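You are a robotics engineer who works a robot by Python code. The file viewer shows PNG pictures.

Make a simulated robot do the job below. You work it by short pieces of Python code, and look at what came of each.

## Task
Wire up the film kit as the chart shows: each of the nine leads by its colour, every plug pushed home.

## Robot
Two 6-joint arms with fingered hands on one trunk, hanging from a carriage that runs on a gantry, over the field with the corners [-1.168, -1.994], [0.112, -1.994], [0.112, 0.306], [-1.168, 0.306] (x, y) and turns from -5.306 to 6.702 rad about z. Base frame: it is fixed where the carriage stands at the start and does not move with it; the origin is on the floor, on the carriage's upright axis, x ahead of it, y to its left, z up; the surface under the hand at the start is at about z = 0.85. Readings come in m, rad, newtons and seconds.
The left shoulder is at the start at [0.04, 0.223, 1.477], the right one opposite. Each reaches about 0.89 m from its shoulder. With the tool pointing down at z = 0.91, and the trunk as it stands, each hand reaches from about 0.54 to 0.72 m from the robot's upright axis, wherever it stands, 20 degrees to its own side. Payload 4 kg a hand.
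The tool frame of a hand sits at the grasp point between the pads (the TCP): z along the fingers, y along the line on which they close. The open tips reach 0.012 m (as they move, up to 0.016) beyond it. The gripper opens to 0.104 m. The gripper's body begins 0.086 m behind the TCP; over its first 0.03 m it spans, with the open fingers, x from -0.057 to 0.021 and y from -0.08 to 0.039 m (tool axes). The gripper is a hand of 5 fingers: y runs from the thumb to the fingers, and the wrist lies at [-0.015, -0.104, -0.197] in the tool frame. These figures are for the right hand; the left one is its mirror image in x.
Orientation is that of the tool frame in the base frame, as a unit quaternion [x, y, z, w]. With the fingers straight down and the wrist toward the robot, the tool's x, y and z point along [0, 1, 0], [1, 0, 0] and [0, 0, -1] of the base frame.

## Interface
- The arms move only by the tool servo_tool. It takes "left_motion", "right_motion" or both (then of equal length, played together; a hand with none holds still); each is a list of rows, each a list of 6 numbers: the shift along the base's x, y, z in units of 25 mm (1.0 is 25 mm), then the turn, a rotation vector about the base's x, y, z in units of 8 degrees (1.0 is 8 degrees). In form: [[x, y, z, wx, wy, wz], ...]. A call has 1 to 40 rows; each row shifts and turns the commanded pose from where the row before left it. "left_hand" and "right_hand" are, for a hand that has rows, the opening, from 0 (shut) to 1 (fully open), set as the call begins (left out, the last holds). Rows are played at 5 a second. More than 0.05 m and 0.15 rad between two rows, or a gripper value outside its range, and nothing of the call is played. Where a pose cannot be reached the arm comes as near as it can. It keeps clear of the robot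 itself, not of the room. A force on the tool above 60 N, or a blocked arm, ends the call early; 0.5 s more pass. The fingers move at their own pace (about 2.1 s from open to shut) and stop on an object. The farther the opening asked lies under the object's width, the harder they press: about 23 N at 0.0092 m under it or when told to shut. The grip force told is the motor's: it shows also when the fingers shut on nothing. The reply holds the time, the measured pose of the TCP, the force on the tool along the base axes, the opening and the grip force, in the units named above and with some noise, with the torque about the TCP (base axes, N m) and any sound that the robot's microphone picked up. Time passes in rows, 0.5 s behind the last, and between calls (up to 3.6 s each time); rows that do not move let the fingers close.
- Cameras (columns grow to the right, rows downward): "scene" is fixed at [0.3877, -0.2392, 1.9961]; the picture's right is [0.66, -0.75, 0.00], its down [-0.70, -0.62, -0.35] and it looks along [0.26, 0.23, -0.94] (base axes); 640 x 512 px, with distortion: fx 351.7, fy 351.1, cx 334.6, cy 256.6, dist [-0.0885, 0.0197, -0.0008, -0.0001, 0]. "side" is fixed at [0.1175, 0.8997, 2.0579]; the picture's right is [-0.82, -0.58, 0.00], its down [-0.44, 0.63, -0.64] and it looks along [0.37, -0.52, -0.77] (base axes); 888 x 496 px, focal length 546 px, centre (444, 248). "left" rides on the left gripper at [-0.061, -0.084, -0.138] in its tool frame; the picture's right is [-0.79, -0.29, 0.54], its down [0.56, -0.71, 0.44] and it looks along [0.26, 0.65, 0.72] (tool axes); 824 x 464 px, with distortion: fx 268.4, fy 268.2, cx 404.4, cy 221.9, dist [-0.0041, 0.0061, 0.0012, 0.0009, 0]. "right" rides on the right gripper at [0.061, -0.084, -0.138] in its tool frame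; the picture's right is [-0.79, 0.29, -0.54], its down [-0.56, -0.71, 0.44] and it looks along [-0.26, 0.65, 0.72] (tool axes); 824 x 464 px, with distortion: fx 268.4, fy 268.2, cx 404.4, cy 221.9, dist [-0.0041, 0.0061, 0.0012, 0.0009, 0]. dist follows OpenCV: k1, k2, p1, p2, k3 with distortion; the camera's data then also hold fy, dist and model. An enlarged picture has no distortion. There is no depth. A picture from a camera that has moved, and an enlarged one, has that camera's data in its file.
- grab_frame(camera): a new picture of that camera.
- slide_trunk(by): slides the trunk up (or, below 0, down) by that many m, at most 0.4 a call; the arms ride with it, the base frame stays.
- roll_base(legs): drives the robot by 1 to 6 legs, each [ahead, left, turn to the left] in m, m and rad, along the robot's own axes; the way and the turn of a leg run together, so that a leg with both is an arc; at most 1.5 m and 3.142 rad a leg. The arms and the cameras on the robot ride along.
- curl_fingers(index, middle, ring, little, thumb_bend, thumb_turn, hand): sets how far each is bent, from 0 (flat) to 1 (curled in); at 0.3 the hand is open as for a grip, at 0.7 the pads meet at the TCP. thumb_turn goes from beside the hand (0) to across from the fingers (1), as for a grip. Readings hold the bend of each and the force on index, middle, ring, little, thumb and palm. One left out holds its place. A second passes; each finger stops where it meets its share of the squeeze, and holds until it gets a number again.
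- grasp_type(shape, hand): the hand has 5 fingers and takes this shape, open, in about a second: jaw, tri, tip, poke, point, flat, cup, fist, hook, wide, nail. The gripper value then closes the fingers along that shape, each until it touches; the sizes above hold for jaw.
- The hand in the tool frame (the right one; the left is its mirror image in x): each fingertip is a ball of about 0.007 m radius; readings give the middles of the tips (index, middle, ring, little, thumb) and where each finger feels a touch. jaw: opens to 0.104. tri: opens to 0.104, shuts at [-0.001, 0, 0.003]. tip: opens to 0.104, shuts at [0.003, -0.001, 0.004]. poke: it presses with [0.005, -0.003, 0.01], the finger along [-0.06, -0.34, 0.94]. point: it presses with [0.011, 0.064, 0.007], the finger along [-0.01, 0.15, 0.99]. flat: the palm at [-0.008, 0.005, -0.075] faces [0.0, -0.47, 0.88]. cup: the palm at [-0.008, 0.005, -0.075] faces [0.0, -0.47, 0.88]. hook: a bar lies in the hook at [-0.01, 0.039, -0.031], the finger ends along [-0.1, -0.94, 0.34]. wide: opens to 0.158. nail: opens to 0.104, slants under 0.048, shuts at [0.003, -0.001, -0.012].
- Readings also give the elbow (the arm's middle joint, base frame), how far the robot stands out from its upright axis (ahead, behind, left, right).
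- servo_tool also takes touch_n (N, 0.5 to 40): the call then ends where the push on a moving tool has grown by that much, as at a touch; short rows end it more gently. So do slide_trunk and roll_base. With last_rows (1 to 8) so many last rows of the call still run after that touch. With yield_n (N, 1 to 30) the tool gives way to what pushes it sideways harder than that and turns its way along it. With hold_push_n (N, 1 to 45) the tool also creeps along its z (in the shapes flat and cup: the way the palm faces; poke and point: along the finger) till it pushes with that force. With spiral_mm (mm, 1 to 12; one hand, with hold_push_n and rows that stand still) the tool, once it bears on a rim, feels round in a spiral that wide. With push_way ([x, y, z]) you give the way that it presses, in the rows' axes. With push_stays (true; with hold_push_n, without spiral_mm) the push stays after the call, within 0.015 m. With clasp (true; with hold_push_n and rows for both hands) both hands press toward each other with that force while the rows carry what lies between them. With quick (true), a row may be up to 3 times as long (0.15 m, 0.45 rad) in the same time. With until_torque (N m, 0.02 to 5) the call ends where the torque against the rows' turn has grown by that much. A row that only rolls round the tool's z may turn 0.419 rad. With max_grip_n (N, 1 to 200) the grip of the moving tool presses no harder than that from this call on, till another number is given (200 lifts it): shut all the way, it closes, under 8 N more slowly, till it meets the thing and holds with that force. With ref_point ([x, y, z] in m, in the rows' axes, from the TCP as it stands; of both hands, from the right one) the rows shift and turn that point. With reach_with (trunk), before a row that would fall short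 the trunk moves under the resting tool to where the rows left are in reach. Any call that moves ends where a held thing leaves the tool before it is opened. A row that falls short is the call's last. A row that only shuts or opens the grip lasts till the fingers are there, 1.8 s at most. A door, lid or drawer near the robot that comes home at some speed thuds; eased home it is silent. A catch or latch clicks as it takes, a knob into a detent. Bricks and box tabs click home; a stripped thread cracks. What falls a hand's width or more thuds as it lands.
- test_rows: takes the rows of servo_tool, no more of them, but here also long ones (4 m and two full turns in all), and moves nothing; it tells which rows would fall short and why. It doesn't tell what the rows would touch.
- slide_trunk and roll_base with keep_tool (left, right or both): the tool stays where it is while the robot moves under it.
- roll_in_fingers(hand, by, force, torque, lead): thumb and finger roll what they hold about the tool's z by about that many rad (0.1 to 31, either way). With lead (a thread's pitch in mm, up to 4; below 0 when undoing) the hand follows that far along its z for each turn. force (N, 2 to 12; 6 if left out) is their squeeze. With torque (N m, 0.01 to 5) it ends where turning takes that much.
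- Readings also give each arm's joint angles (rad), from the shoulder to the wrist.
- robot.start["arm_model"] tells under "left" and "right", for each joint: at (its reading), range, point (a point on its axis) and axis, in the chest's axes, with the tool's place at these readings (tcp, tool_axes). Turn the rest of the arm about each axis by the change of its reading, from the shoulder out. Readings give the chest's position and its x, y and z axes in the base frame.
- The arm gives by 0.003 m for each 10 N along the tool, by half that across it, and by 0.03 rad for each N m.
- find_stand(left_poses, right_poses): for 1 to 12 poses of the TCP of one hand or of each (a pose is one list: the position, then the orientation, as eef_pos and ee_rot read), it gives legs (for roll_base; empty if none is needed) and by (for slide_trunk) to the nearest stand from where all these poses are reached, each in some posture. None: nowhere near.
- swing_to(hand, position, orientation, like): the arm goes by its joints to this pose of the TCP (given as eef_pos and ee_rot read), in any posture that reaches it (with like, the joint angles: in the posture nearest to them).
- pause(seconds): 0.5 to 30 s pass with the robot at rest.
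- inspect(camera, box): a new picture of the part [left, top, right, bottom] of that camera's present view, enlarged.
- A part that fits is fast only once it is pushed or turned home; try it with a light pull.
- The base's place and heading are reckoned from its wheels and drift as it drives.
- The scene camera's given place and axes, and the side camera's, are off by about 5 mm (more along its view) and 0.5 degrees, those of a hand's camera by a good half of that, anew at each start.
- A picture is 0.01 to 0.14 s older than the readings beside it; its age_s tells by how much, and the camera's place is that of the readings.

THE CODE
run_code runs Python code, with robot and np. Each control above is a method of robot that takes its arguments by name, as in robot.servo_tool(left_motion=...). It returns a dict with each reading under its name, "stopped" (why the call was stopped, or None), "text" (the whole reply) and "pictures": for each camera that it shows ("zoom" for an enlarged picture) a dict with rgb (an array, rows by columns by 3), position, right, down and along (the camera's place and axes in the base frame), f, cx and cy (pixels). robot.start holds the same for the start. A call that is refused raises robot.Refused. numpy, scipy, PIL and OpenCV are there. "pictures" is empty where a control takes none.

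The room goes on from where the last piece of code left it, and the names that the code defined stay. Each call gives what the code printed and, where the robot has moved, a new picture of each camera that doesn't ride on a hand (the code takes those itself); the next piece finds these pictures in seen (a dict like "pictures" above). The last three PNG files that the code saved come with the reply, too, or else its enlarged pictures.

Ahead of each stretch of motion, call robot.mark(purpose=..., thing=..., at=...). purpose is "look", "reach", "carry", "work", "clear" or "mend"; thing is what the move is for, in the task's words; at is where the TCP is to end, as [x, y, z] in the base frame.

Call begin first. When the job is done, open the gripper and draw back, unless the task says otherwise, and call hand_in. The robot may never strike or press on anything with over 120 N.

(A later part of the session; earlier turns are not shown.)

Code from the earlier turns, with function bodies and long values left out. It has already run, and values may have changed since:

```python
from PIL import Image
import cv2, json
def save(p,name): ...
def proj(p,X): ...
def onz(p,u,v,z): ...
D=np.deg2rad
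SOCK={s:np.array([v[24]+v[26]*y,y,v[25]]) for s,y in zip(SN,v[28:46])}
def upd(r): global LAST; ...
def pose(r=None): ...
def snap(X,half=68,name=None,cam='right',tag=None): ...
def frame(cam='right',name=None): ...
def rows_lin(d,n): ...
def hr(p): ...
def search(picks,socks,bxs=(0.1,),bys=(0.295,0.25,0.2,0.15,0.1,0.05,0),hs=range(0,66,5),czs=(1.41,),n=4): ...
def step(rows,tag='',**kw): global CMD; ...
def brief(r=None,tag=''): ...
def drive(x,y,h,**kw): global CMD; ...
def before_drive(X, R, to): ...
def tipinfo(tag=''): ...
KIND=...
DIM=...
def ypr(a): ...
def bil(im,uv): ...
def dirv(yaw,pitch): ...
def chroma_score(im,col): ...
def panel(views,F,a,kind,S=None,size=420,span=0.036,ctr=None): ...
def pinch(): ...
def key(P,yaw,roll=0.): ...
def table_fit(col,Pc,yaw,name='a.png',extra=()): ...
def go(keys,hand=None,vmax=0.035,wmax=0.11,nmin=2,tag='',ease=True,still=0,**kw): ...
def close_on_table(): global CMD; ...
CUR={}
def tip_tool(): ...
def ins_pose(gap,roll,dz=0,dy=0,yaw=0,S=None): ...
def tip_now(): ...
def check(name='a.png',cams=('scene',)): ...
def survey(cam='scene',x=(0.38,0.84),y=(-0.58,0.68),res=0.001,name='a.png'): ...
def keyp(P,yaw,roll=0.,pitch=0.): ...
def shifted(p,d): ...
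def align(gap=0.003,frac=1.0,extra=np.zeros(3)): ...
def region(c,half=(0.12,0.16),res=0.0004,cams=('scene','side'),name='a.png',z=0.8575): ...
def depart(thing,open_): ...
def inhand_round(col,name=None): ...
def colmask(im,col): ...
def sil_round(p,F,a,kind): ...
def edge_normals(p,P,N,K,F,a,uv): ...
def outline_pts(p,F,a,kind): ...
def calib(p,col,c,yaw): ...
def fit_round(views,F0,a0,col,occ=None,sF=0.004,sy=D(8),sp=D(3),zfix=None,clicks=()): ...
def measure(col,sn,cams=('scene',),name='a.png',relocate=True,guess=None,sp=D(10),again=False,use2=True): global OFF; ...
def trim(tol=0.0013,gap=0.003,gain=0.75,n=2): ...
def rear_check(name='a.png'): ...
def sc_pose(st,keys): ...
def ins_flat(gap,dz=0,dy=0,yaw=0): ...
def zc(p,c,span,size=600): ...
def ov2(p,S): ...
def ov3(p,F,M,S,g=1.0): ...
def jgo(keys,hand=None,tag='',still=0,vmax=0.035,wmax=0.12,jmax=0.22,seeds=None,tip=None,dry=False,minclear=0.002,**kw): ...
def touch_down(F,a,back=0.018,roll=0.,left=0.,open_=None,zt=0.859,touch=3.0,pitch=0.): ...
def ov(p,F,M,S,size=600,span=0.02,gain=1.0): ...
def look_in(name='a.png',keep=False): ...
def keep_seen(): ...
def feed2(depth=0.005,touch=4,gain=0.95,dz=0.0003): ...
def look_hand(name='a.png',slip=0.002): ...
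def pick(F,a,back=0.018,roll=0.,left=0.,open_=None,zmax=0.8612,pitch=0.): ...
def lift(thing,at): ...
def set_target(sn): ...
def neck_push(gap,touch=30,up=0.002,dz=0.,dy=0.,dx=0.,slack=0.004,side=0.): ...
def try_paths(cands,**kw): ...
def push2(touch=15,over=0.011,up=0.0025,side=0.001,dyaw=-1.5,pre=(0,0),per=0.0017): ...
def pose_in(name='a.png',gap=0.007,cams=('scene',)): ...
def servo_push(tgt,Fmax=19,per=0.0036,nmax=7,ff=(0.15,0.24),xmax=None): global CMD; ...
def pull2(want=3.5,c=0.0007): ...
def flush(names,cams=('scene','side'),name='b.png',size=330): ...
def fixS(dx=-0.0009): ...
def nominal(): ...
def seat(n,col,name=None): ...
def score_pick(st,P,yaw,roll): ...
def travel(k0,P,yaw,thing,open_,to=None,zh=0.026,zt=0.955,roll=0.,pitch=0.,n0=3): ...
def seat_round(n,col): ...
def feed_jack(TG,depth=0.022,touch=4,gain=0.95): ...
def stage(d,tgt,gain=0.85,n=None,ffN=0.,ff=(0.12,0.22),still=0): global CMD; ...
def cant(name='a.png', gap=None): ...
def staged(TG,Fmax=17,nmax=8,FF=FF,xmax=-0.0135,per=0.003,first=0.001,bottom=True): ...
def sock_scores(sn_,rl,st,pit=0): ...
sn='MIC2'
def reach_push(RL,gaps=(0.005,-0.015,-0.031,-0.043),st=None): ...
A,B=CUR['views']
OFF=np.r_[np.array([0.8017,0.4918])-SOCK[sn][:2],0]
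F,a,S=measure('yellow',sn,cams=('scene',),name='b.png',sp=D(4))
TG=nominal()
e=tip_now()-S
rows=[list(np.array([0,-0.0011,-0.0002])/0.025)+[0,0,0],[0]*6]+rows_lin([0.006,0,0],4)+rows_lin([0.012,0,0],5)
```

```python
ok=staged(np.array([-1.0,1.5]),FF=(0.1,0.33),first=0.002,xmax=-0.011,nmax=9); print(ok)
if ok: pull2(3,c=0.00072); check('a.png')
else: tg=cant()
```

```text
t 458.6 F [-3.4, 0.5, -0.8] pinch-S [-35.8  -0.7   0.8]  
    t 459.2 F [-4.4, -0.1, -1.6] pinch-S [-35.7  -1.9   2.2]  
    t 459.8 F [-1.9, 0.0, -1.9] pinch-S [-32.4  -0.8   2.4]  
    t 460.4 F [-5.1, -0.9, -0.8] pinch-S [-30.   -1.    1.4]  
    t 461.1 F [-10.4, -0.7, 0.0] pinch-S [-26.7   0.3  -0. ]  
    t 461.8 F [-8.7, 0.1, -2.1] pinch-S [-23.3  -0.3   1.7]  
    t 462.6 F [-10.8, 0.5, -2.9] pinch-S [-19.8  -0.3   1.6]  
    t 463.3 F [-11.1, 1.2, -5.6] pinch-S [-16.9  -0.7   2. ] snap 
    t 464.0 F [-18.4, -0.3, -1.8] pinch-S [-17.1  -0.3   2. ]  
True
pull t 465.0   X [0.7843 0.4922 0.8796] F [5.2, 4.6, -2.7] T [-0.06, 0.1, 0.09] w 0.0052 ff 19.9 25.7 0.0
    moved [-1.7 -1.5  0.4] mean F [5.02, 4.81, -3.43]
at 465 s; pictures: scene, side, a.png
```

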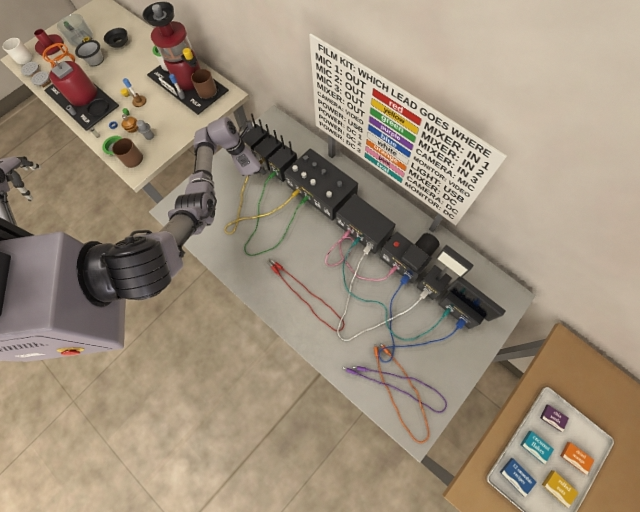

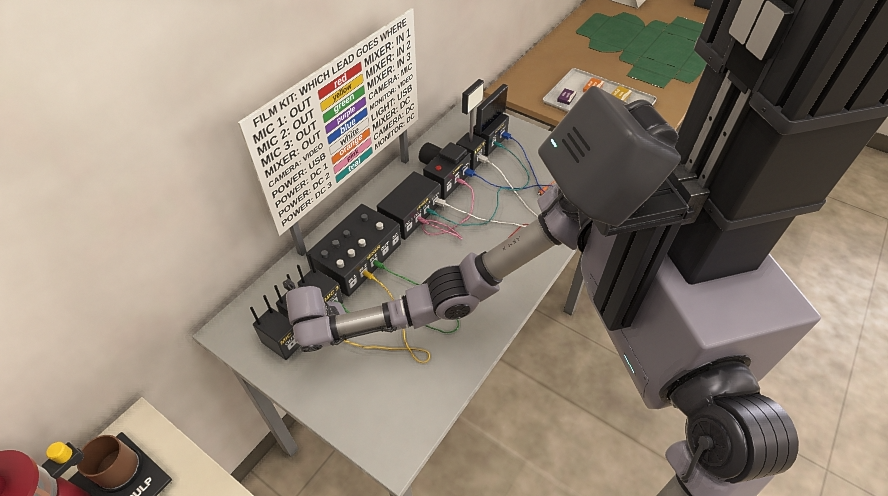

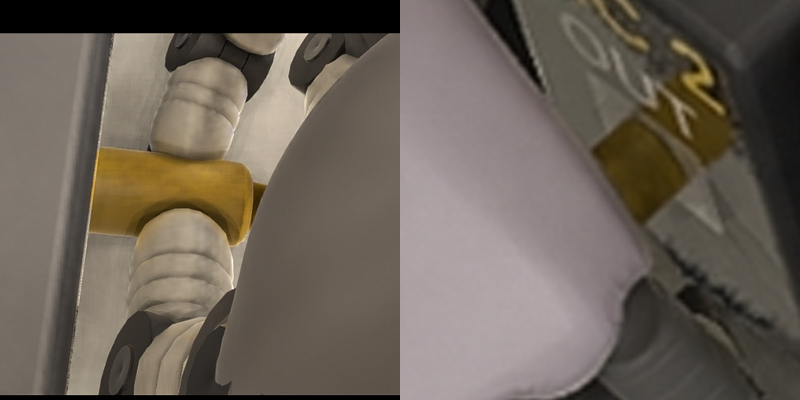

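```python
T=region((0.58,0.12),(0.1,0.14),0.00035,name='a.png')
pk=[(0.555,0.115,88),(0.625,0.07,88),(0.61,0.12,105),(0.537,0.16,80)]
print(search(pk,[],bxs=(0.1,0.05,0,-0.05),bys=(0.297,0.25,0.2,0.15),hs=range(25,66,5),czs=(1.371,),n=14))
for rl in (-8,-4,0): print('IN1',rl,search([],[('IN1',rl)],bxs=(0.104,),bys=(0.297,),hs=range(30,61,5),czs=(1.371,),n=3))
```

```text
[(0.45, (-0.05, 0.25, 30, 1.371)), (0.44, (0, 0.297, 25, 1.371)), (0.44, (-0.05, 0.297, 25, 1.371)), (0.43, (-0.05, 0.2, 35, 1.371)), (0.41, (-0.05, 0.15, 45, 1.371)), (0.4, (0, 0.2, 40, 1.371)), (0.4, (-0.05, 0.2, 40, 1.371)), (0.39, (0, 0.15, 45, 1.371)), (0.39, (-0.05, 0.25, 35, 1.371)), (0.38, (0, 0.25, 35, 1.371)), (0.38, (0, 0.25, 30, 1.371)), (0.38, (-0.05, 0.297, 30, 1.371)), (0.38, (-0.05, 0.15, 40, 1.371)), (0.37, (0.05, 0.297, 25, 1.371))]
IN1 -8 [(0.07, (0.104, 0.297, 40, 1.371)), (0.04, (0.104, 0.297, 45, 1.371)), (-0.06, (0.104, 0.297, 50, 1.371))]
IN1 -4 [(0.09, (0.104, 0.297, 40, 1.371)), (0.05, (0.104, 0.297, 45, 1.371)), (-0.05, (0.104, 0.297, 50, 1.371))]
IN1 0 [(0.11, (0.104, 0.297, 40, 1.371)), (0.05, (0.104, 0.297, 45, 1.371)), (-0.02, (0.104, 0.297, 35, 1.371))]
at 465 s; pictures: a.png
```

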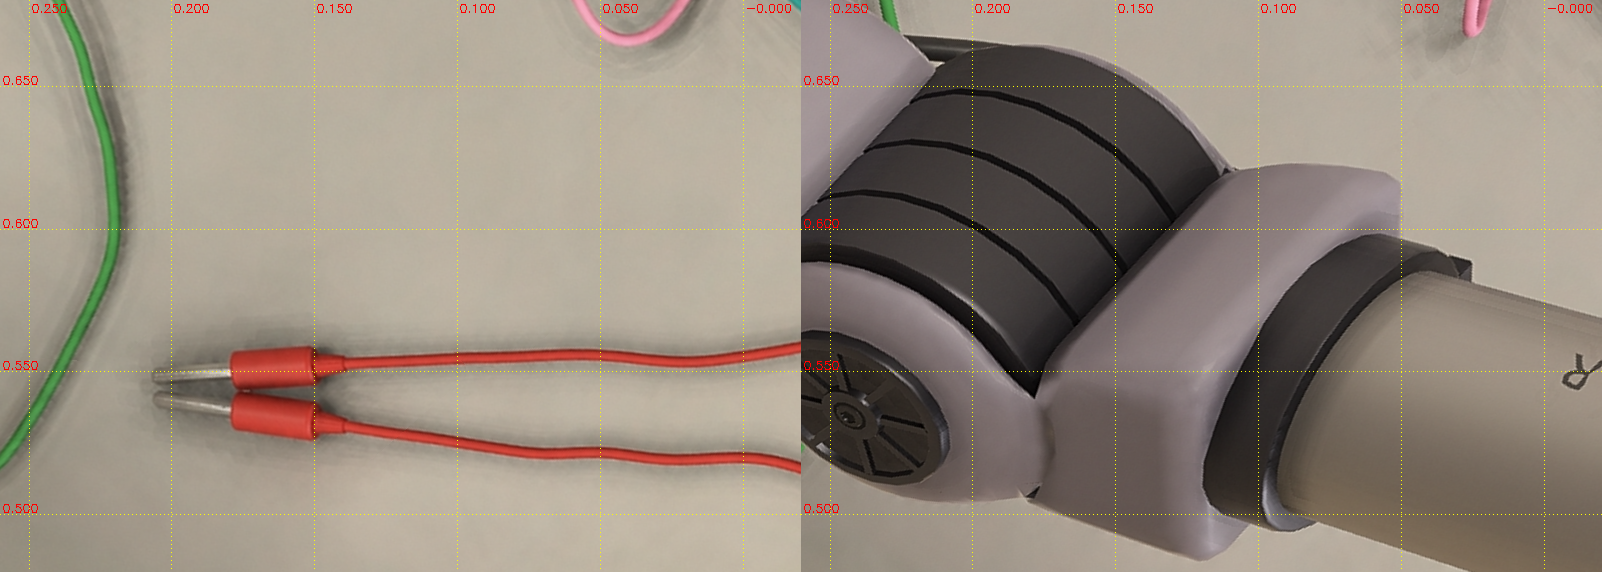

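```python
best=search(pk,[],bxs=(0.05,0.02,0),bys=(0.29,0.25),hs=range(25,46,5),czs=(1.41,),n=8); print(best)
st=best[0][1]; to=(st[0],st[1],D(st[2]))
k0=depart('yellow lead',0.15)
jgo([k0,key(pinch()+[-0.04,-0.005,0.045],D(3),D(14))],tag='off',vmax=0.025)
r=upd(robot.slide_trunk(by=0.04)); CMD=pose(); brief(r,'trunk')
Pc=np.array([0.5535,0.113,0.859])+OFF; robot.mark(purpose='reach',thing='red lead, cord',at=[float(x) for x in Pc])
kb=before_drive(*key(Pc+[0,0,0.08],D(91)),to)
jgo([kb],vmax=0.04,wmax=0.13,tag='travel'); drive(*to); jgo([key(Pc+[0,0,0.026],D(91))],still=1,tag='hover',vmax=0.025); tipinfo()
frame(); p=hr(snap(np.array([0.553,0.14,0.851]),130,tag='red cord'))
m=colmask(p['rgb'],'red'); vs,us=np.nonzero(m); Pw=np.array([onz(p,u,v,0.8512) for u,v in zip(us[::5],vs[::5])])
sel=Pw[(np.abs(Pw[:,0]-0.554)<0.01)&(Pw[:,1]>0.105)&(Pw[:,1]<0.134)]; print(len(sel),sel.mean(0),sel[:,1].min()); save(p,'a.png')
seat_round('MIC2','yellow'); seat_round('MIC3','green'); flush(['MIC2','MIC3'])
```

```text
[(0.35, (0.02, 0.29, 25, 1.41)), (0.35, (0, 0.29, 25, 1.41)), (0.35, (0, 0.25, 30, 1.41)), (0.32, (0.02, 0.25, 30, 1.41)), (0.31, (0.05, 0.29, 25, 1.41)), (0.3, (0.02, 0.25, 35, 1.41)), (0.3, (0, 0.25, 35, 1.41)), (0.29, (0.05, 0.25, 35, 1.41))]
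open t 467.6   X [0.7854 0.4932 0.879 ] F [0.2, 0.1, 0.8] T [0.02, 0.03, 0.0] w 0.0164 ff 0.0 0.4 0.1
  path {'n': 5, 'margin': 0.13, 'min_q6': 1.66, 'max_q2': 0.06, 'elbow_z': 1.106, 'end': [0.6, 0.01, 1.07, -0.38, -1.88, 2.71]} clear ((0.012, 1, 2, 0), 0.048)
off t 469.1   X [0.7546 0.4839 0.9261] F [0.2, 0.3, 0.0] T [0.05, -0.03, -0.01] w 0.0159 ff 0.0 0.1 0.1
    err mm [10.2 -1.   2.7] deg [ 0.1 -0.4  0.1]
trunk t 470.2   X [0.755  0.4848 0.9682] F [0.1, 0.2, 1.1] T [0.0, -0.01, 0.0] w 0.0159 ff 0.0 0.0 0.1
  path {'n': 18, 'margin': 0.14, 'min_q6': 1.01, 'max_q2': 0.45, 'elbow_z': 1.075, 'end': [-0.32, 0.45, 1.98, 0.14, -1.01, 1.06]} clear ((0.053, 8, 3, 0), 0.082)
travel t 474.4   X [0.6617 0.3615 0.9241] F [0.4, -0.3, 1.0] T [-0.02, 0.01, -0.01] w 0.0159 ff 0.1 0.0 0.1
    err mm [-0.9  0.1 -1.8] deg [ 0.  -0.1  0.3]
leg [-0.068  0.046] -0.437 max x,y [0.098 0.294]
drive t 476.4   X [0.5564 0.1163 0.9233] F [-0.7, 0.4, -0.7] T [-0.03, -0.02, 0.0] w 0.0159 ff 0.0 0.0 0.1
   stand [0.0162, 0.2921, 0.446]
  path {'n': 4, 'margin': 0.55, 'min_q6': 0.86, 'max_q2': 0.47, 'elbow_z': 1.097, 'end': [-0.3, 0.39, 1.8, 0.11, -0.86, 1.01]} clear ((0.186, 3, 3, 0), 0.036)
hover t 477.6   X [0.5576 0.1144 0.8722] F [0.1, 0.3, 0.5] T [0.02, 0.02, 0.0] w 0.0159 ff 0.1 0.0 0.1
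    err mm [1.1 1.2 0.3] deg [-0.1 -0.2  0.1]
    tips z [0.8854 0.8855] [ 0.007   0.0143 -0.0124] [ 0.0012 -0.0161 -0.0127] dist 0.0309 gf 0.0
267 [0.55424381 0.12649134 0.8512    ] 0.11852460371518438
MIC2 yellow front - face (mm), scene and side [0.1, -0.1]
MIC3 green front - face (mm), scene and side [-0.2, -0.3]
at 478 s; pictures: scene, side, a.png, b.png
```

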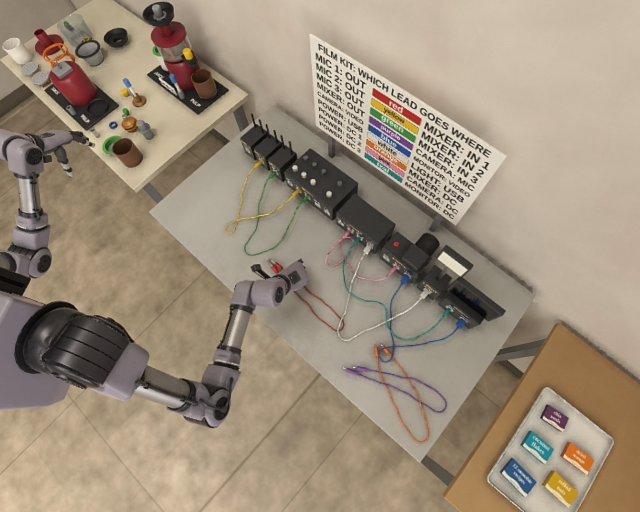

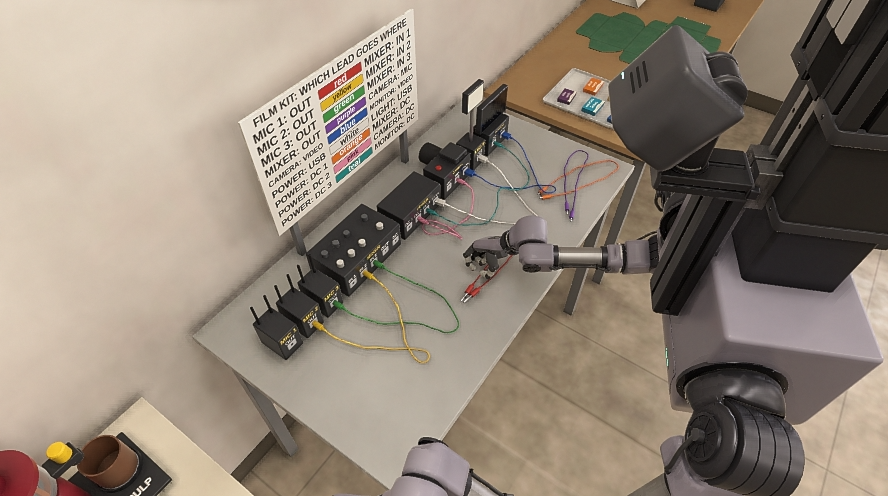

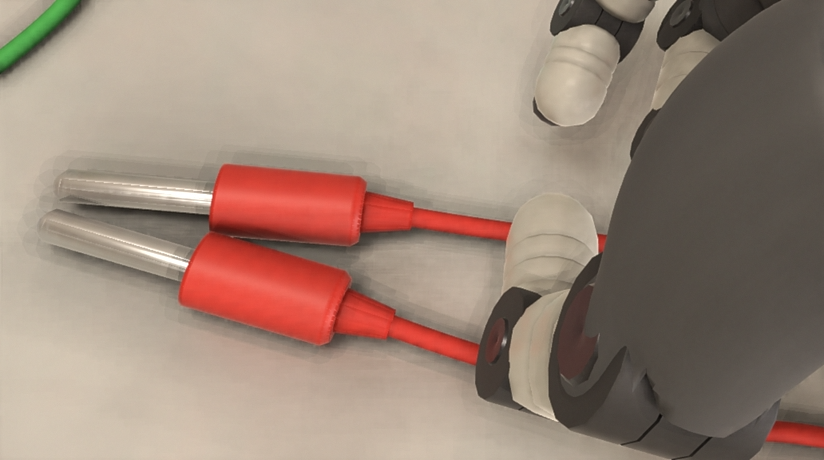

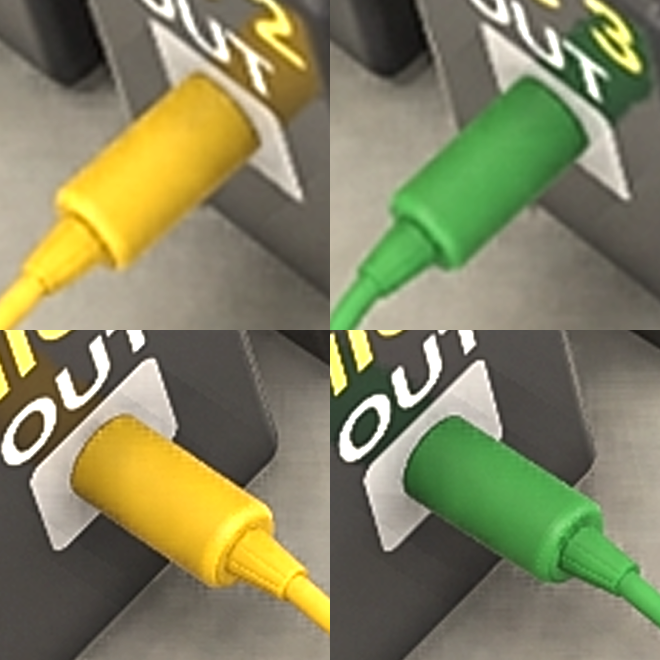

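```python
a=dirv(D(91),0); Fc=np.array([0.5548,0.112,0.8505])
d=touch_down(Fc,a,0.0,left=0.0)
assert pinch()[2]<0.861
close_on_table()
robot.mark(purpose='work',thing='part the two red plugs',at=[0.63,0.09,0.85])
P0=pinch()
go([key(P0+[0.003,-0.002,0.016],D(91)),key(P0+[0.04,-0.012,0.03],D(86)),key(P0+[0.072,-0.022,0.018],D(82)),key(P0+[0.074,-0.024,0.005],D(82))],vmax=0.016,tag='draw'); tipinfo()
frame(); p=hr(snap(pinch()+[0,0.05,-0.008],150,tag='red')); save(p,'a.png')
```

```text
touch t 480.8 STOP stopped in row 13 (right hand): the force on the tool changed by as mu X [0.5541 0.1121 0.8457] F [0.2, 0.1, 0.8] T [-0.02, 0.04, -0.01] w 0.016 ff 0.0 0.9 0.1
    tips z [0.8589 0.859 ] [ 0.007   0.0143 -0.0124] [ 0.0012 -0.0161 -0.0127] dist 0.0309 gf 0.1
    [None, None, None, None, [-0.0044, -0.0091, -0.0062]]
    index, thumb vs plug front [array([ -1.5, -14.5,   8.4]), array([ 1. , 16.4,  8.5])]
close t 482.9   X [0.5544 0.1121 0.8462] F [-0.4, 0.0, 2.3] T [-0.01, 0.02, 0.0] w 0.0 ff 0.0 2.3 0.0
    tips z [0.86   0.8588] [ 0.0053  0.0011 -0.0129] [ 0.0008 -0.01   -0.0125] dist 0.012 gf 4.7
draw t 485.1   X [0.6256 0.0875 0.8493] F [-0.4, 0.4, -0.8] T [0.01, 0.02, -0.04] w 0.0 ff 0.0 0.1 0.1
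    err mm [-1.7  0.4 -2. ] deg [0.4 0.1 0.2]
    tips z [0.8614 0.8619] [ 0.0061  0.003  -0.0109] [ 0.0008 -0.01   -0.0125] dist 0.0141 gf 3.1
at 485 s; pictures: scene, side, a.png
```

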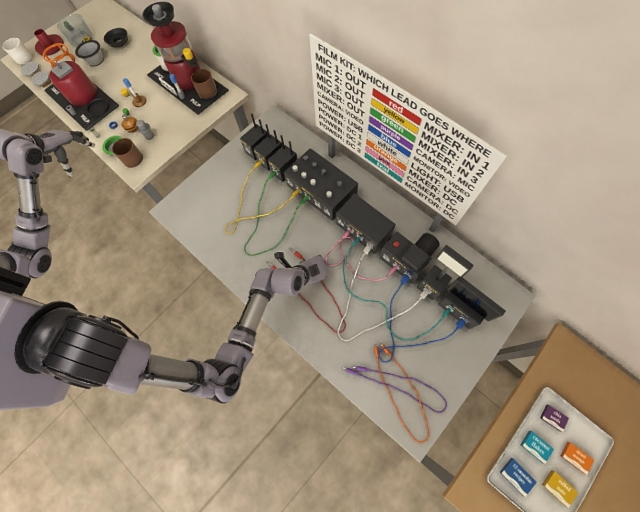

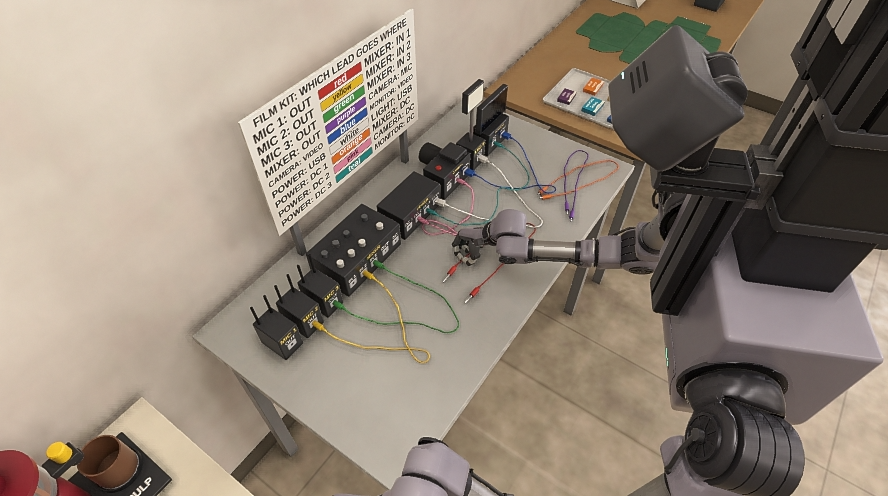

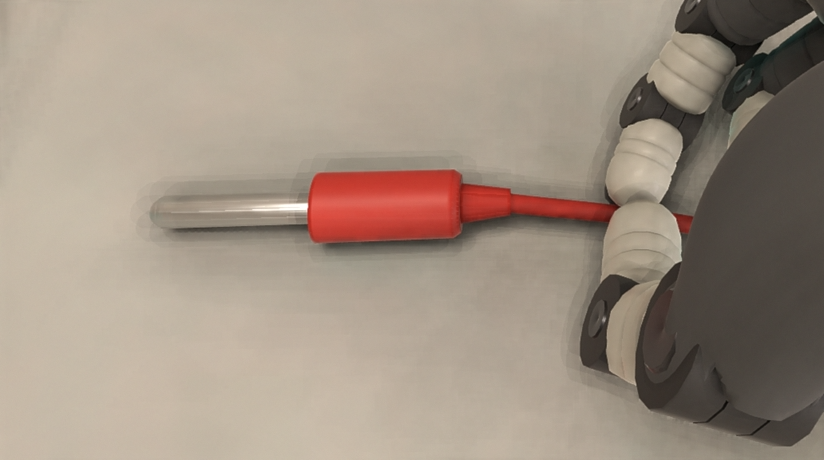

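```python
step([[0]*6]*2,'open',right_hand=0.25)
F,a=table_fit('red',np.array([0.620,0.141]),D(90))
robot.mark(purpose='reach',thing='red lead, first plug',at=[float(x) for x in F-0.018*a])
assert abs(ypr(a)[0]-90)<12 and np.linalg.norm((F-0.014*a)[:2]-[0.62,0.141])<0.008
pick(F,a,0.018)
lift('red lead, first plug to MIXER IN 1',[0.74,0.342,0.887]); inhand_round('red','b.png')
```

```text
open t 486.3   X [0.6255 0.0873 0.8494] F [0.3, 0.4, -1.2] T [0.05, 0.0, -0.02] w 0.0246 ff 0.0 0.0 0.0
fit centre [0.6244 0.1401 0.8555] yaw 89.5 [(146, 146)]
touch t 490.7 STOP stopped in row 17 (right hand): the force on the tool changed by as mu X [0.6271 0.1356 0.8452] F [-0.2, 0.1, 1.4] T [0.02, -0.02, 0.0] w 0.0254 ff 0.5 0.5 0.0
    tips z [0.858  0.8593] [ 0.0079  0.0193 -0.0121] [ 0.0008 -0.0214 -0.0133] dist 0.0413 gf 0.0
    [[0.0025, 0.0152, -0.0055], None, None, None, [-0.0041, -0.0147, -0.006]]
    index, thumb vs plug front [array([-20.7, -23. ,   2.6]), array([-16.7,  18.1,   3.8])]
close t 492.7   X [0.6263 0.1367 0.8438] F [-0.3, 0.9, 3.2] T [-0.03, -0.01, -0.01] w 0.0102 ff 4.7 6.1 0.0
    tips z [0.8575 0.8583] [ 0.0081  0.0084 -0.0122] [ 0.0008 -0.0152 -0.0142] dist 0.0248 gf 5.4
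lift t 493.7   X [0.6249 0.1337 0.8663] F [-0.1, 0.3, 0.0] T [0.02, -0.02, -0.02] w 0.0086 ff 8.6 8.4 0.1
    tips z [0.8802 0.8798] [ 0.0072  0.0085 -0.0127] [-0.0003 -0.014  -0.0136] dist 0.0237 gf 10.4
in hand [(107, 118)] [17.1 -8.2 -4.6] [ 0.866 -0.332  0.375] guess [18.4 -8.1 -4.3]
at 494 s; pictures: scene, side, a.png, b.png
```

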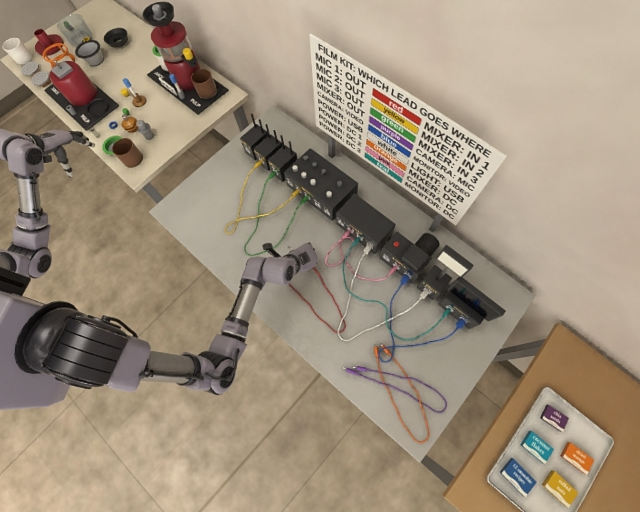

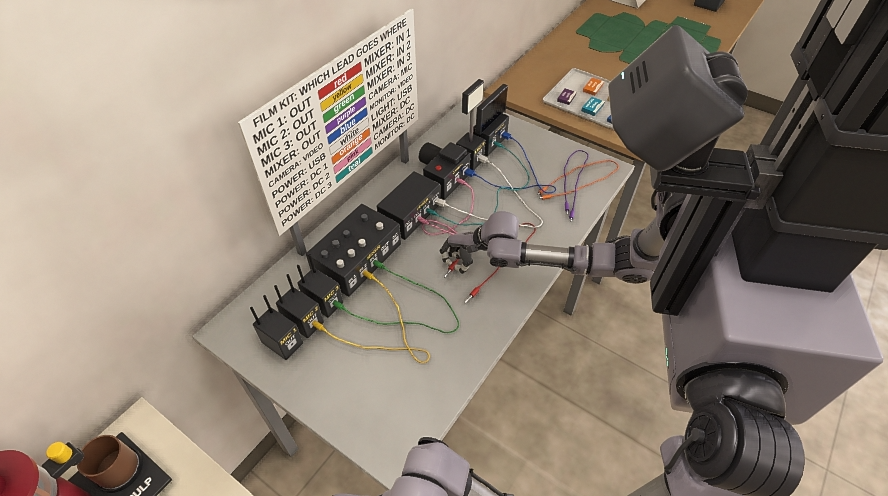

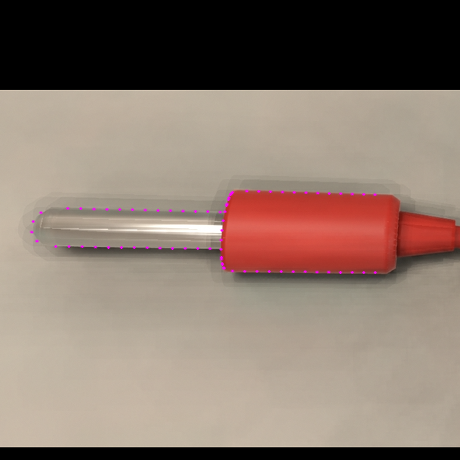

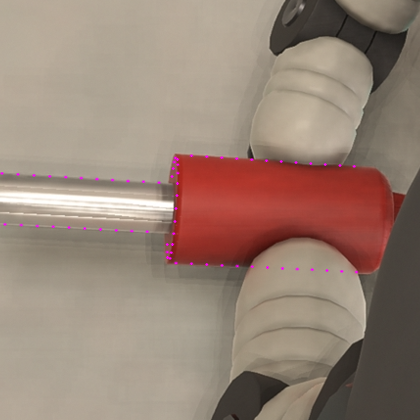

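```python
sn='IN1'; set_target(sn); RL=D(-4); to=(0.103,0.297,D(44))
kb=before_drive(*keyp([0.705,0.30,0.96],D(62),D(0),D(3)),to); print(kb[0])
jgo([kb],vmax=0.04,wmax=0.13,tag='carry',tip=tip_tool())
drive(*to)
jgo([ins_pose(0.04,RL,0.035,0.0,D(12)),ins_pose(0.015,RL,0.001)],tip=tip_tool(),vmax=0.03,still=1,tag='standoff'); tipinfo()
F,a,S=measure('red',sn,cams=('scene',),name='a.png'); reach_push(RL)
T=survey('scene',name='b.png')
```

```text
[0.59043672 0.10280316 0.94686405]
  path {'n': 9, 'margin': 0.6, 'min_q6': 0.89, 'max_q2': 0.33, 'elbow_z': 1.072, 'end': [-0.1, 0.2, 1.85, -0.38, -1.4, 1.72]} clear ((0.119, 0, 3, 0), 0.038)
carry t 495.8   X [0.5913 0.1011 0.9459] F [0.1, -0.3, 0.3] T [0.03, 0.02, 0.04] w 0.008 ff 9.3 9.0 0.1
    err mm [ 0.9 -1.7 -1. ] deg [-0.1  0.1  0.3]
leg [ 0.075 -0.046] 0.322 max x,y [0.103 0.297]
drive t 497.6   X [0.7095 0.3009 0.946 ] F [0.4, 0.1, 0.5] T [0.02, -0.02, 0.04] w 0.008 ff 9.2 8.8 0.1
   stand [0.1062, 0.2936, 0.771]
  path {'n': 12, 'margin': 0.17, 'min_q6': 1.41, 'max_q2': 0.19, 'elbow_z': 1.066, 'end': [0.52, 0.01, 0.8, -0.59, -1.77, 2.83]} clear ((0.012, 11, 12, 0), 0.038)
standoff t 500.4   X [0.7413 0.3392 0.8754] F [0.5, -0.4, -0.9] T [0.0, -0.01, 0.01] w 0.0084 ff 9.9 9.7 0.1
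    err mm [ 1.3  0.2 -1.6] deg [-0.1 -0.1  0.1]
    tips z [0.8893 0.8883] [ 0.0067  0.0076 -0.0123] [ 0.001  -0.0141 -0.0136] dist 0.0225 gf 10.4
   sockets seen [('IN1', [1.8, -1.7])]
   tip-S [-14.3  -2.2  -1.8] yaw,pitch [-4.1  0. ] [(109, 114), ('second view', np.float64(2.8), 51.5, 30.1)] F tool [18.4 -7.8 -5.1] a [ 0.886 -0.262  0.383] S [0.8029 0.3416 0.8892]
0.005 0.24 [ 0.51  0.02  0.81 -0.61 -1.72  2.76]
-0.015 0.23 [ 0.58  0.04  0.69 -0.6  -1.67  2.78]
-0.031 0.21 [ 0.65  0.06  0.57 -0.59 -1.62  2.79]
-0.043 0.19 [ 0.7   0.07  0.49 -0.58 -1.59  2.8 ]
at 500 s; pictures: scene, side, a.png, b.png
```

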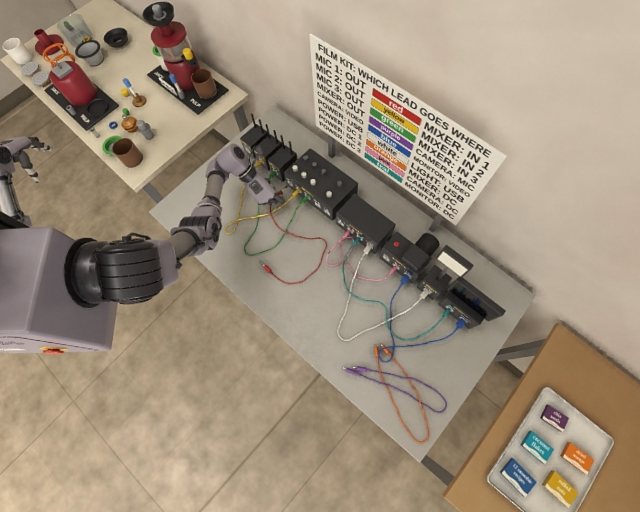

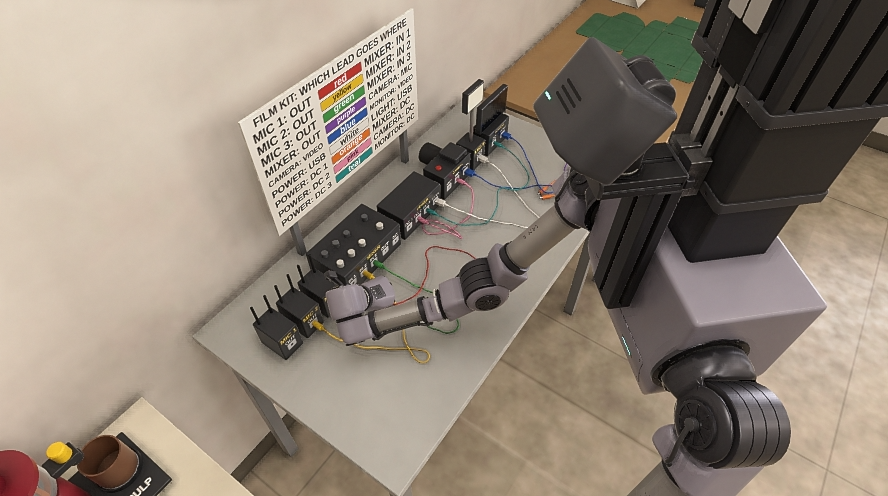

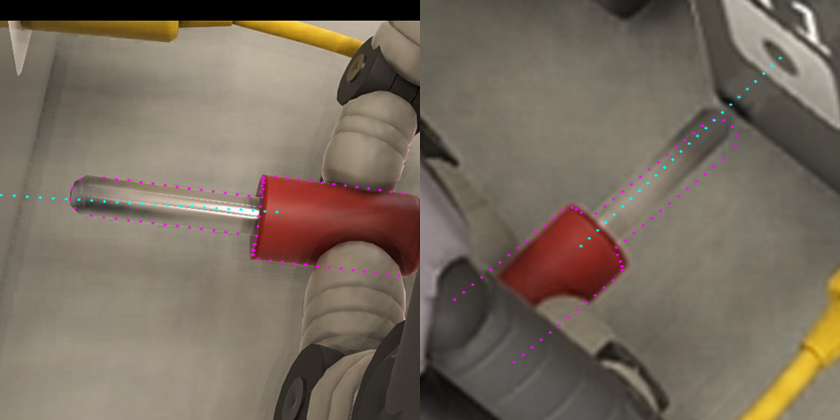

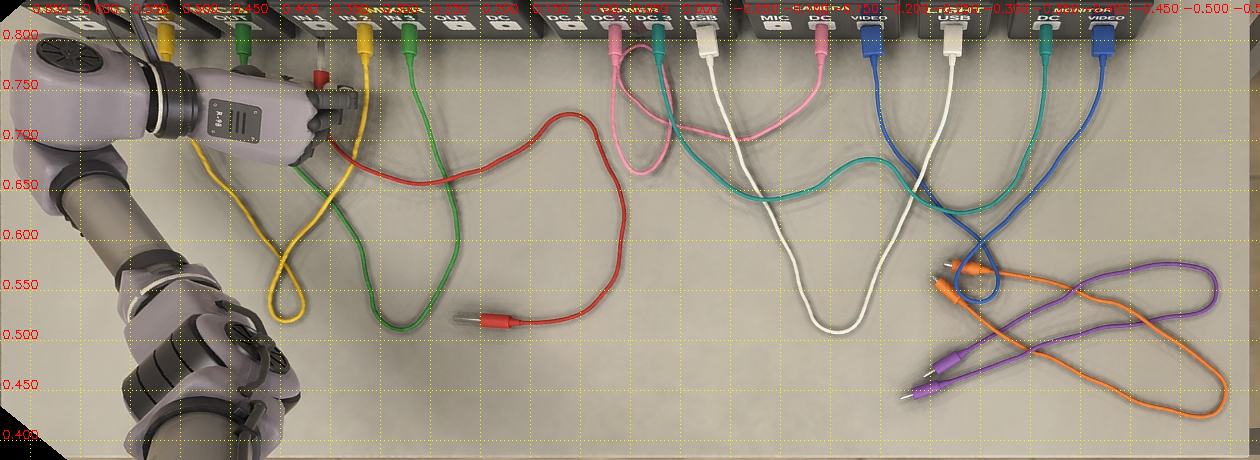

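```python
def refit2(name='a.png'):
    global OFF
    X,R=pose(); A,B=CUR['views'][:2]; col=CUR['col']; kind=KIND[col]; F=X+R@CUR['F']; a=R@CUR['a']; S0=CUR['S']; lp=DIM[kind]['lp']
    SC=chroma_score(B['rgb'],col); GR=cv2.GaussianBlur(B['rgb'].astype(np.float32).mean(2),(0,0),0.8); w=F-A['position']; w/=np.linalg.norm(w); best=(-1,)
    for tl in np.arange(-7,7.1,0.5):
        a2=a-np.tan(D(tl))*w; a2/=np.linalg.norm(a2)
        for ep in np.arange(-0.005,0.0051,0.00025):
            F2=F+ep*w; P,N,K=sil_round(B,F2,a2,kind); ok=K<4; P,N,K=P[ok],N[ok],K[ok]; uv=proj(B,P); nn=edge_normals(B,P,N,K,F2,a2,uv); pin=(K==1)|(K==3)
            ta=proj(B,F2+0.001*a2)-proj(B,F2); U=uv[None]+np.array([-0.8,-0.4,0,0.4,0.8])[:,None,None]*ta
            g=np.minimum(np.abs(bil(GR,U+nn)-bil(GR,U-nn)),14)/14*np.where(K==3,1.5,1); c=np.clip(bil(SC,U-nn)-bil(SC,U+nn),0,1)*1.5
            s=(np.where(pin,g,c).sum(1)-np.array([1,0.25,0,0.25,1])).max()-0.5*(tl/4)**2
            if s>best[0]: best=(s,tl,ep,a2)
    s,tl,ep,a2=best; d=-ep*w; S0=S0+d; CUR['views']=[A,shifted(B,d)]; CUR.update(a=R.T@a2,S=S0,zs=S0[2]); OFF=np.r_[(S0-SOCK[CUR['sn']])[:2],0]
    print('   score',round(s,1),'tilt',tl,'shift',round(ep*1000,2),'tip-S',np.round((F+lp*a2-S0)*1000,1),'yaw,pitch',ypr(a2),'S',np.round(S0,4))
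    Image.fromarray(panel(CUR['views'],F,a2,kind,S0,span=0.036 if kind=='jack' else 0.024,ctr=F+(0.008 if kind=='jack' else 0.003)*a2)).save(name); return F,a2,S0
F,a,S=refit2()
```

```text
score 85.3 tilt 5.0 shift 0.0 tip-S [-14.3  -0.8   0.5] yaw,pitch [-1.6  4.4] S [0.8029 0.3416 0.8892]
at 500 s; pictures: a.png
```

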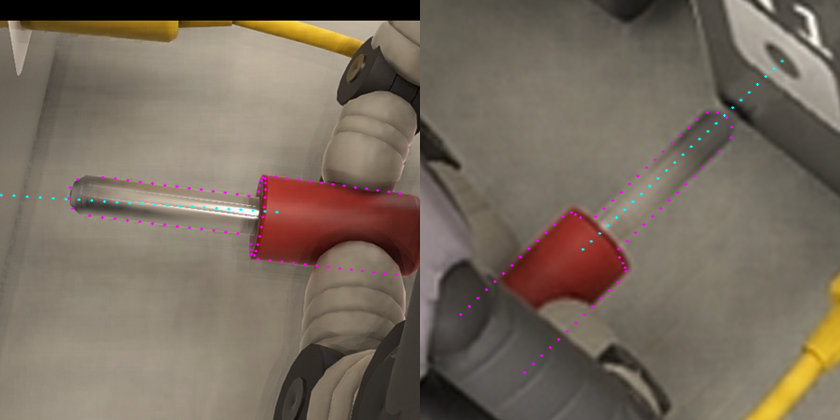

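```python
robot.mark(purpose='work',thing='red plug into MIXER IN 1',at=[0.785,0.34,0.879])
align(0.0055); F,a,S=measure('red',sn,cams=('scene',),name='a.png',sp=D(2)); F,a,S=refit2(); TG=nominal(); print(TG)
A,B=CUR['views']; Image.fromarray(np.hstack([ov(A,F,a,S),ov(B,F,a,S,gain=1.3)])).save('b.png')
```

```text
align t 501.5   X [0.7485 0.3387 0.8792] F [-0.6, -0.3, 0.0] T [0.03, 0.02, 0.02] w 0.0083 ff 9.8 9.6 0.1
    err mm [ 0.   0.1 -0.3] deg [-0.1  0.1 -0.1]
    tip-S by reading [-6.2 -0.2  0.5]
   sockets seen [('IN1', [0.0, 0.3])]
   tip-S [-6.3 -1.4 -0.6] yaw,pitch [-1.7 -2. ] [(104, 115), ('second view', np.float64(-0.5), 64.2, 25.7)] F tool [18.4 -7.4 -4.5] a [ 0.898 -0.278  0.341] S [0.803  0.3416 0.8888]
   score 68.6 tilt 2.0 shift 0.25 tip-S [-6.3 -1.   0.1] yaw,pitch [-0.7 -0.3] S [0.803  0.3418 0.889 ]
[0.91427068 3.22872686]
at 501 s; pictures: scene, side, a.png, b.png
```

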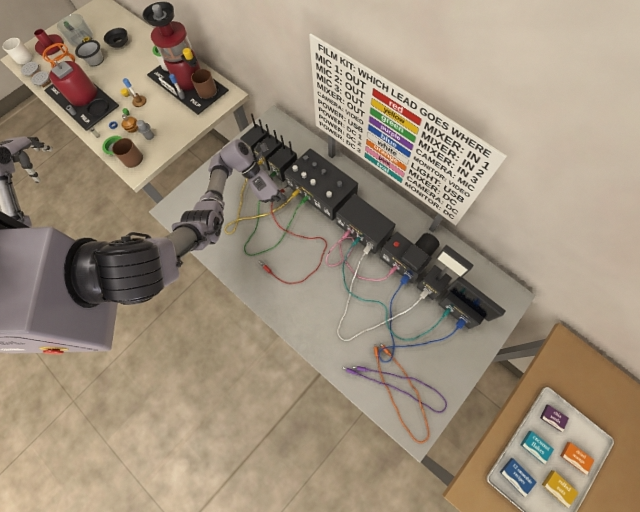

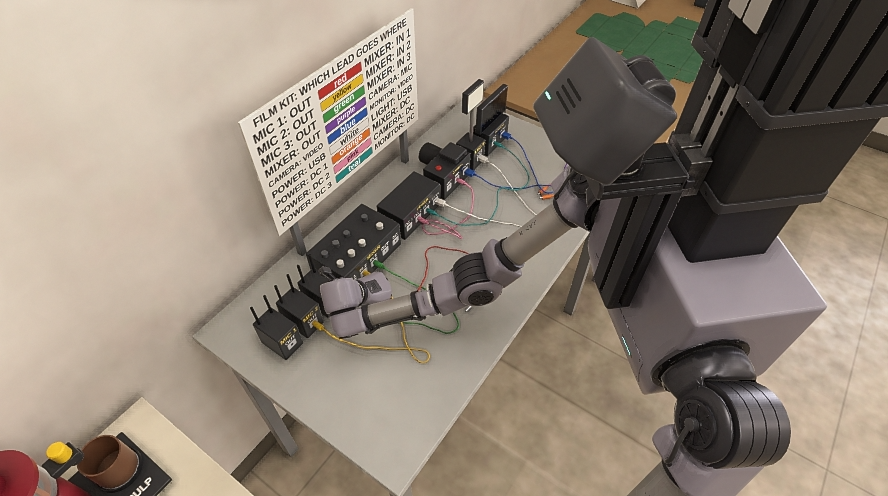

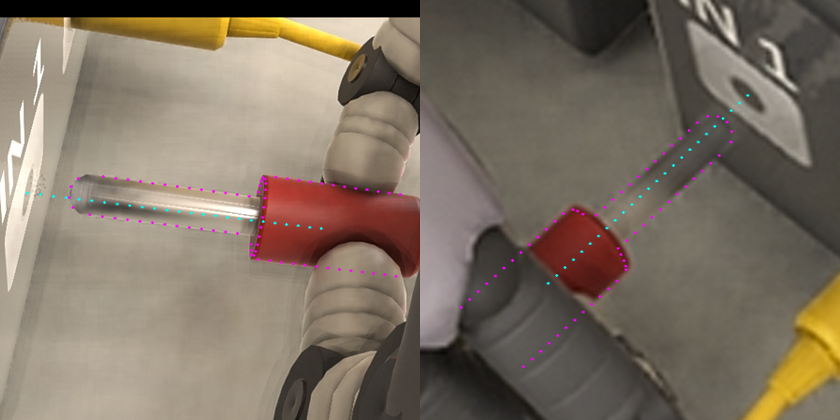

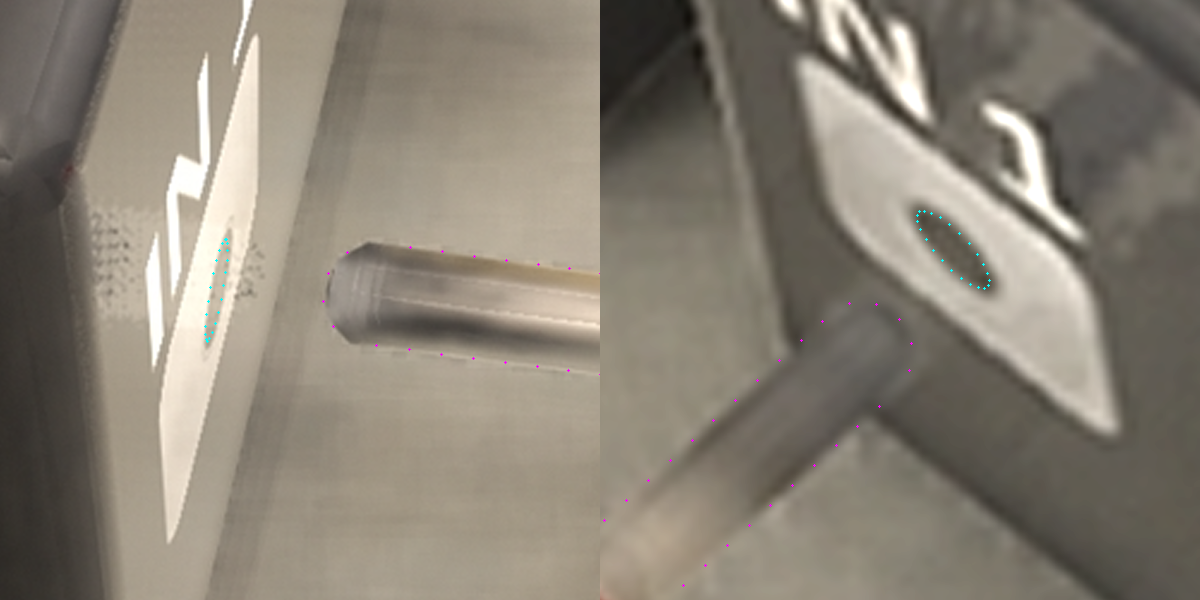

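```python
def feed_j(gain=0.6,depth=0.016):
    e=tip_now()-CUR['S']; d1=0.004-e[0]
    rows=np.array(rows_lin([d1,0,0],int(np.ceil(d1/0.002)))+rows_lin([depth-0.004,0,0],5)); rows[0,1:3]-=gain*e[1:]/0.025
    step(rows,'feed',touch_n=3.5); e=tip_now()-CUR['S']; print('    tip-S',np.round(e*1000,1)); return e
e=feed_j(); tg=cant()
assert e[0]>0.007
TG2=(tg+TG)/2 if np.abs(tg-TG).max()<2 else None; print(TG,tg)
if TG2 is not None:
    ok=staged(TG2,FF=(0.13,0.36),first=0.002,xmax=-0.012,nmax=9); print(ok)
    if ok: pull2(2.5,c=0.00068); check('b.png')
```

```text
feed t 504.5 STOP stopped in row 11 (right hand): the force on the tool changed by as mu X [0.7678 0.3382 0.8781] F [-2.3, -0.5, -0.5] T [0.02, -0.02, 0.0] w 0.0073 ff 16.5 16.3 0.0
    tip-S [13.  -1.6 -0.9]
    view [ 0.87 -0.49] body [-22.15  -0.78] pin near mouth [-4.8 -0.7]
    view [0.89 0.46] body [-20.65  -0.13] pin near mouth [-4.8 -0. ]
    rear is off (deg y,z) [-0.4 -0.1] pinch-S [-35.3  -0.3   2.7] -> straight at [-0.   2.8]
[0.91427068 3.22872686] [-0.03149677  2.79804321]
    t 505.0 F [-2.1, -0.8, -0.4] pinch-S [-33.7   0.9   2.4]  
    t 505.9 F [-4.7, -0.4, -0.5] pinch-S [-29.6   1.    3.6]  
    t 506.7 F [-6.0, -1.7, 0.3] pinch-S [-28.    0.1   4.7]  
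    t 507.3 F [-9.4, -1.6, 1.3] pinch-S [-27.5   1.6   2.8]  
    t 508.1 F [-7.0, -1.0, -0.7] pinch-S [-24.   -0.2   2.9]  
    t 508.9 F [-9.1, -1.4, -0.3] pinch-S [-19.9   0.1   4. ]  
    t 509.5 F [-9.3, -1.8, 0.0] pinch-S [-17.3   0.6   4.3] snap 
    t 510.1 F [-15.0, -1.3, 0.5] pinch-S [-16.9   0.2   3.3]  
True
pull t 511.2   X [0.7854 0.3376 0.8793] F [0.4, 2.7, -1.1] T [-0.06, 0.05, 0.1] w 0.0059 ff 22.3 25.7 0.1
    moved [-1.4 -2.6  0.7] mean F [1.65, 1.94, -1.38]
at 511 s; pictures: scene, side, a.png, b.png
```

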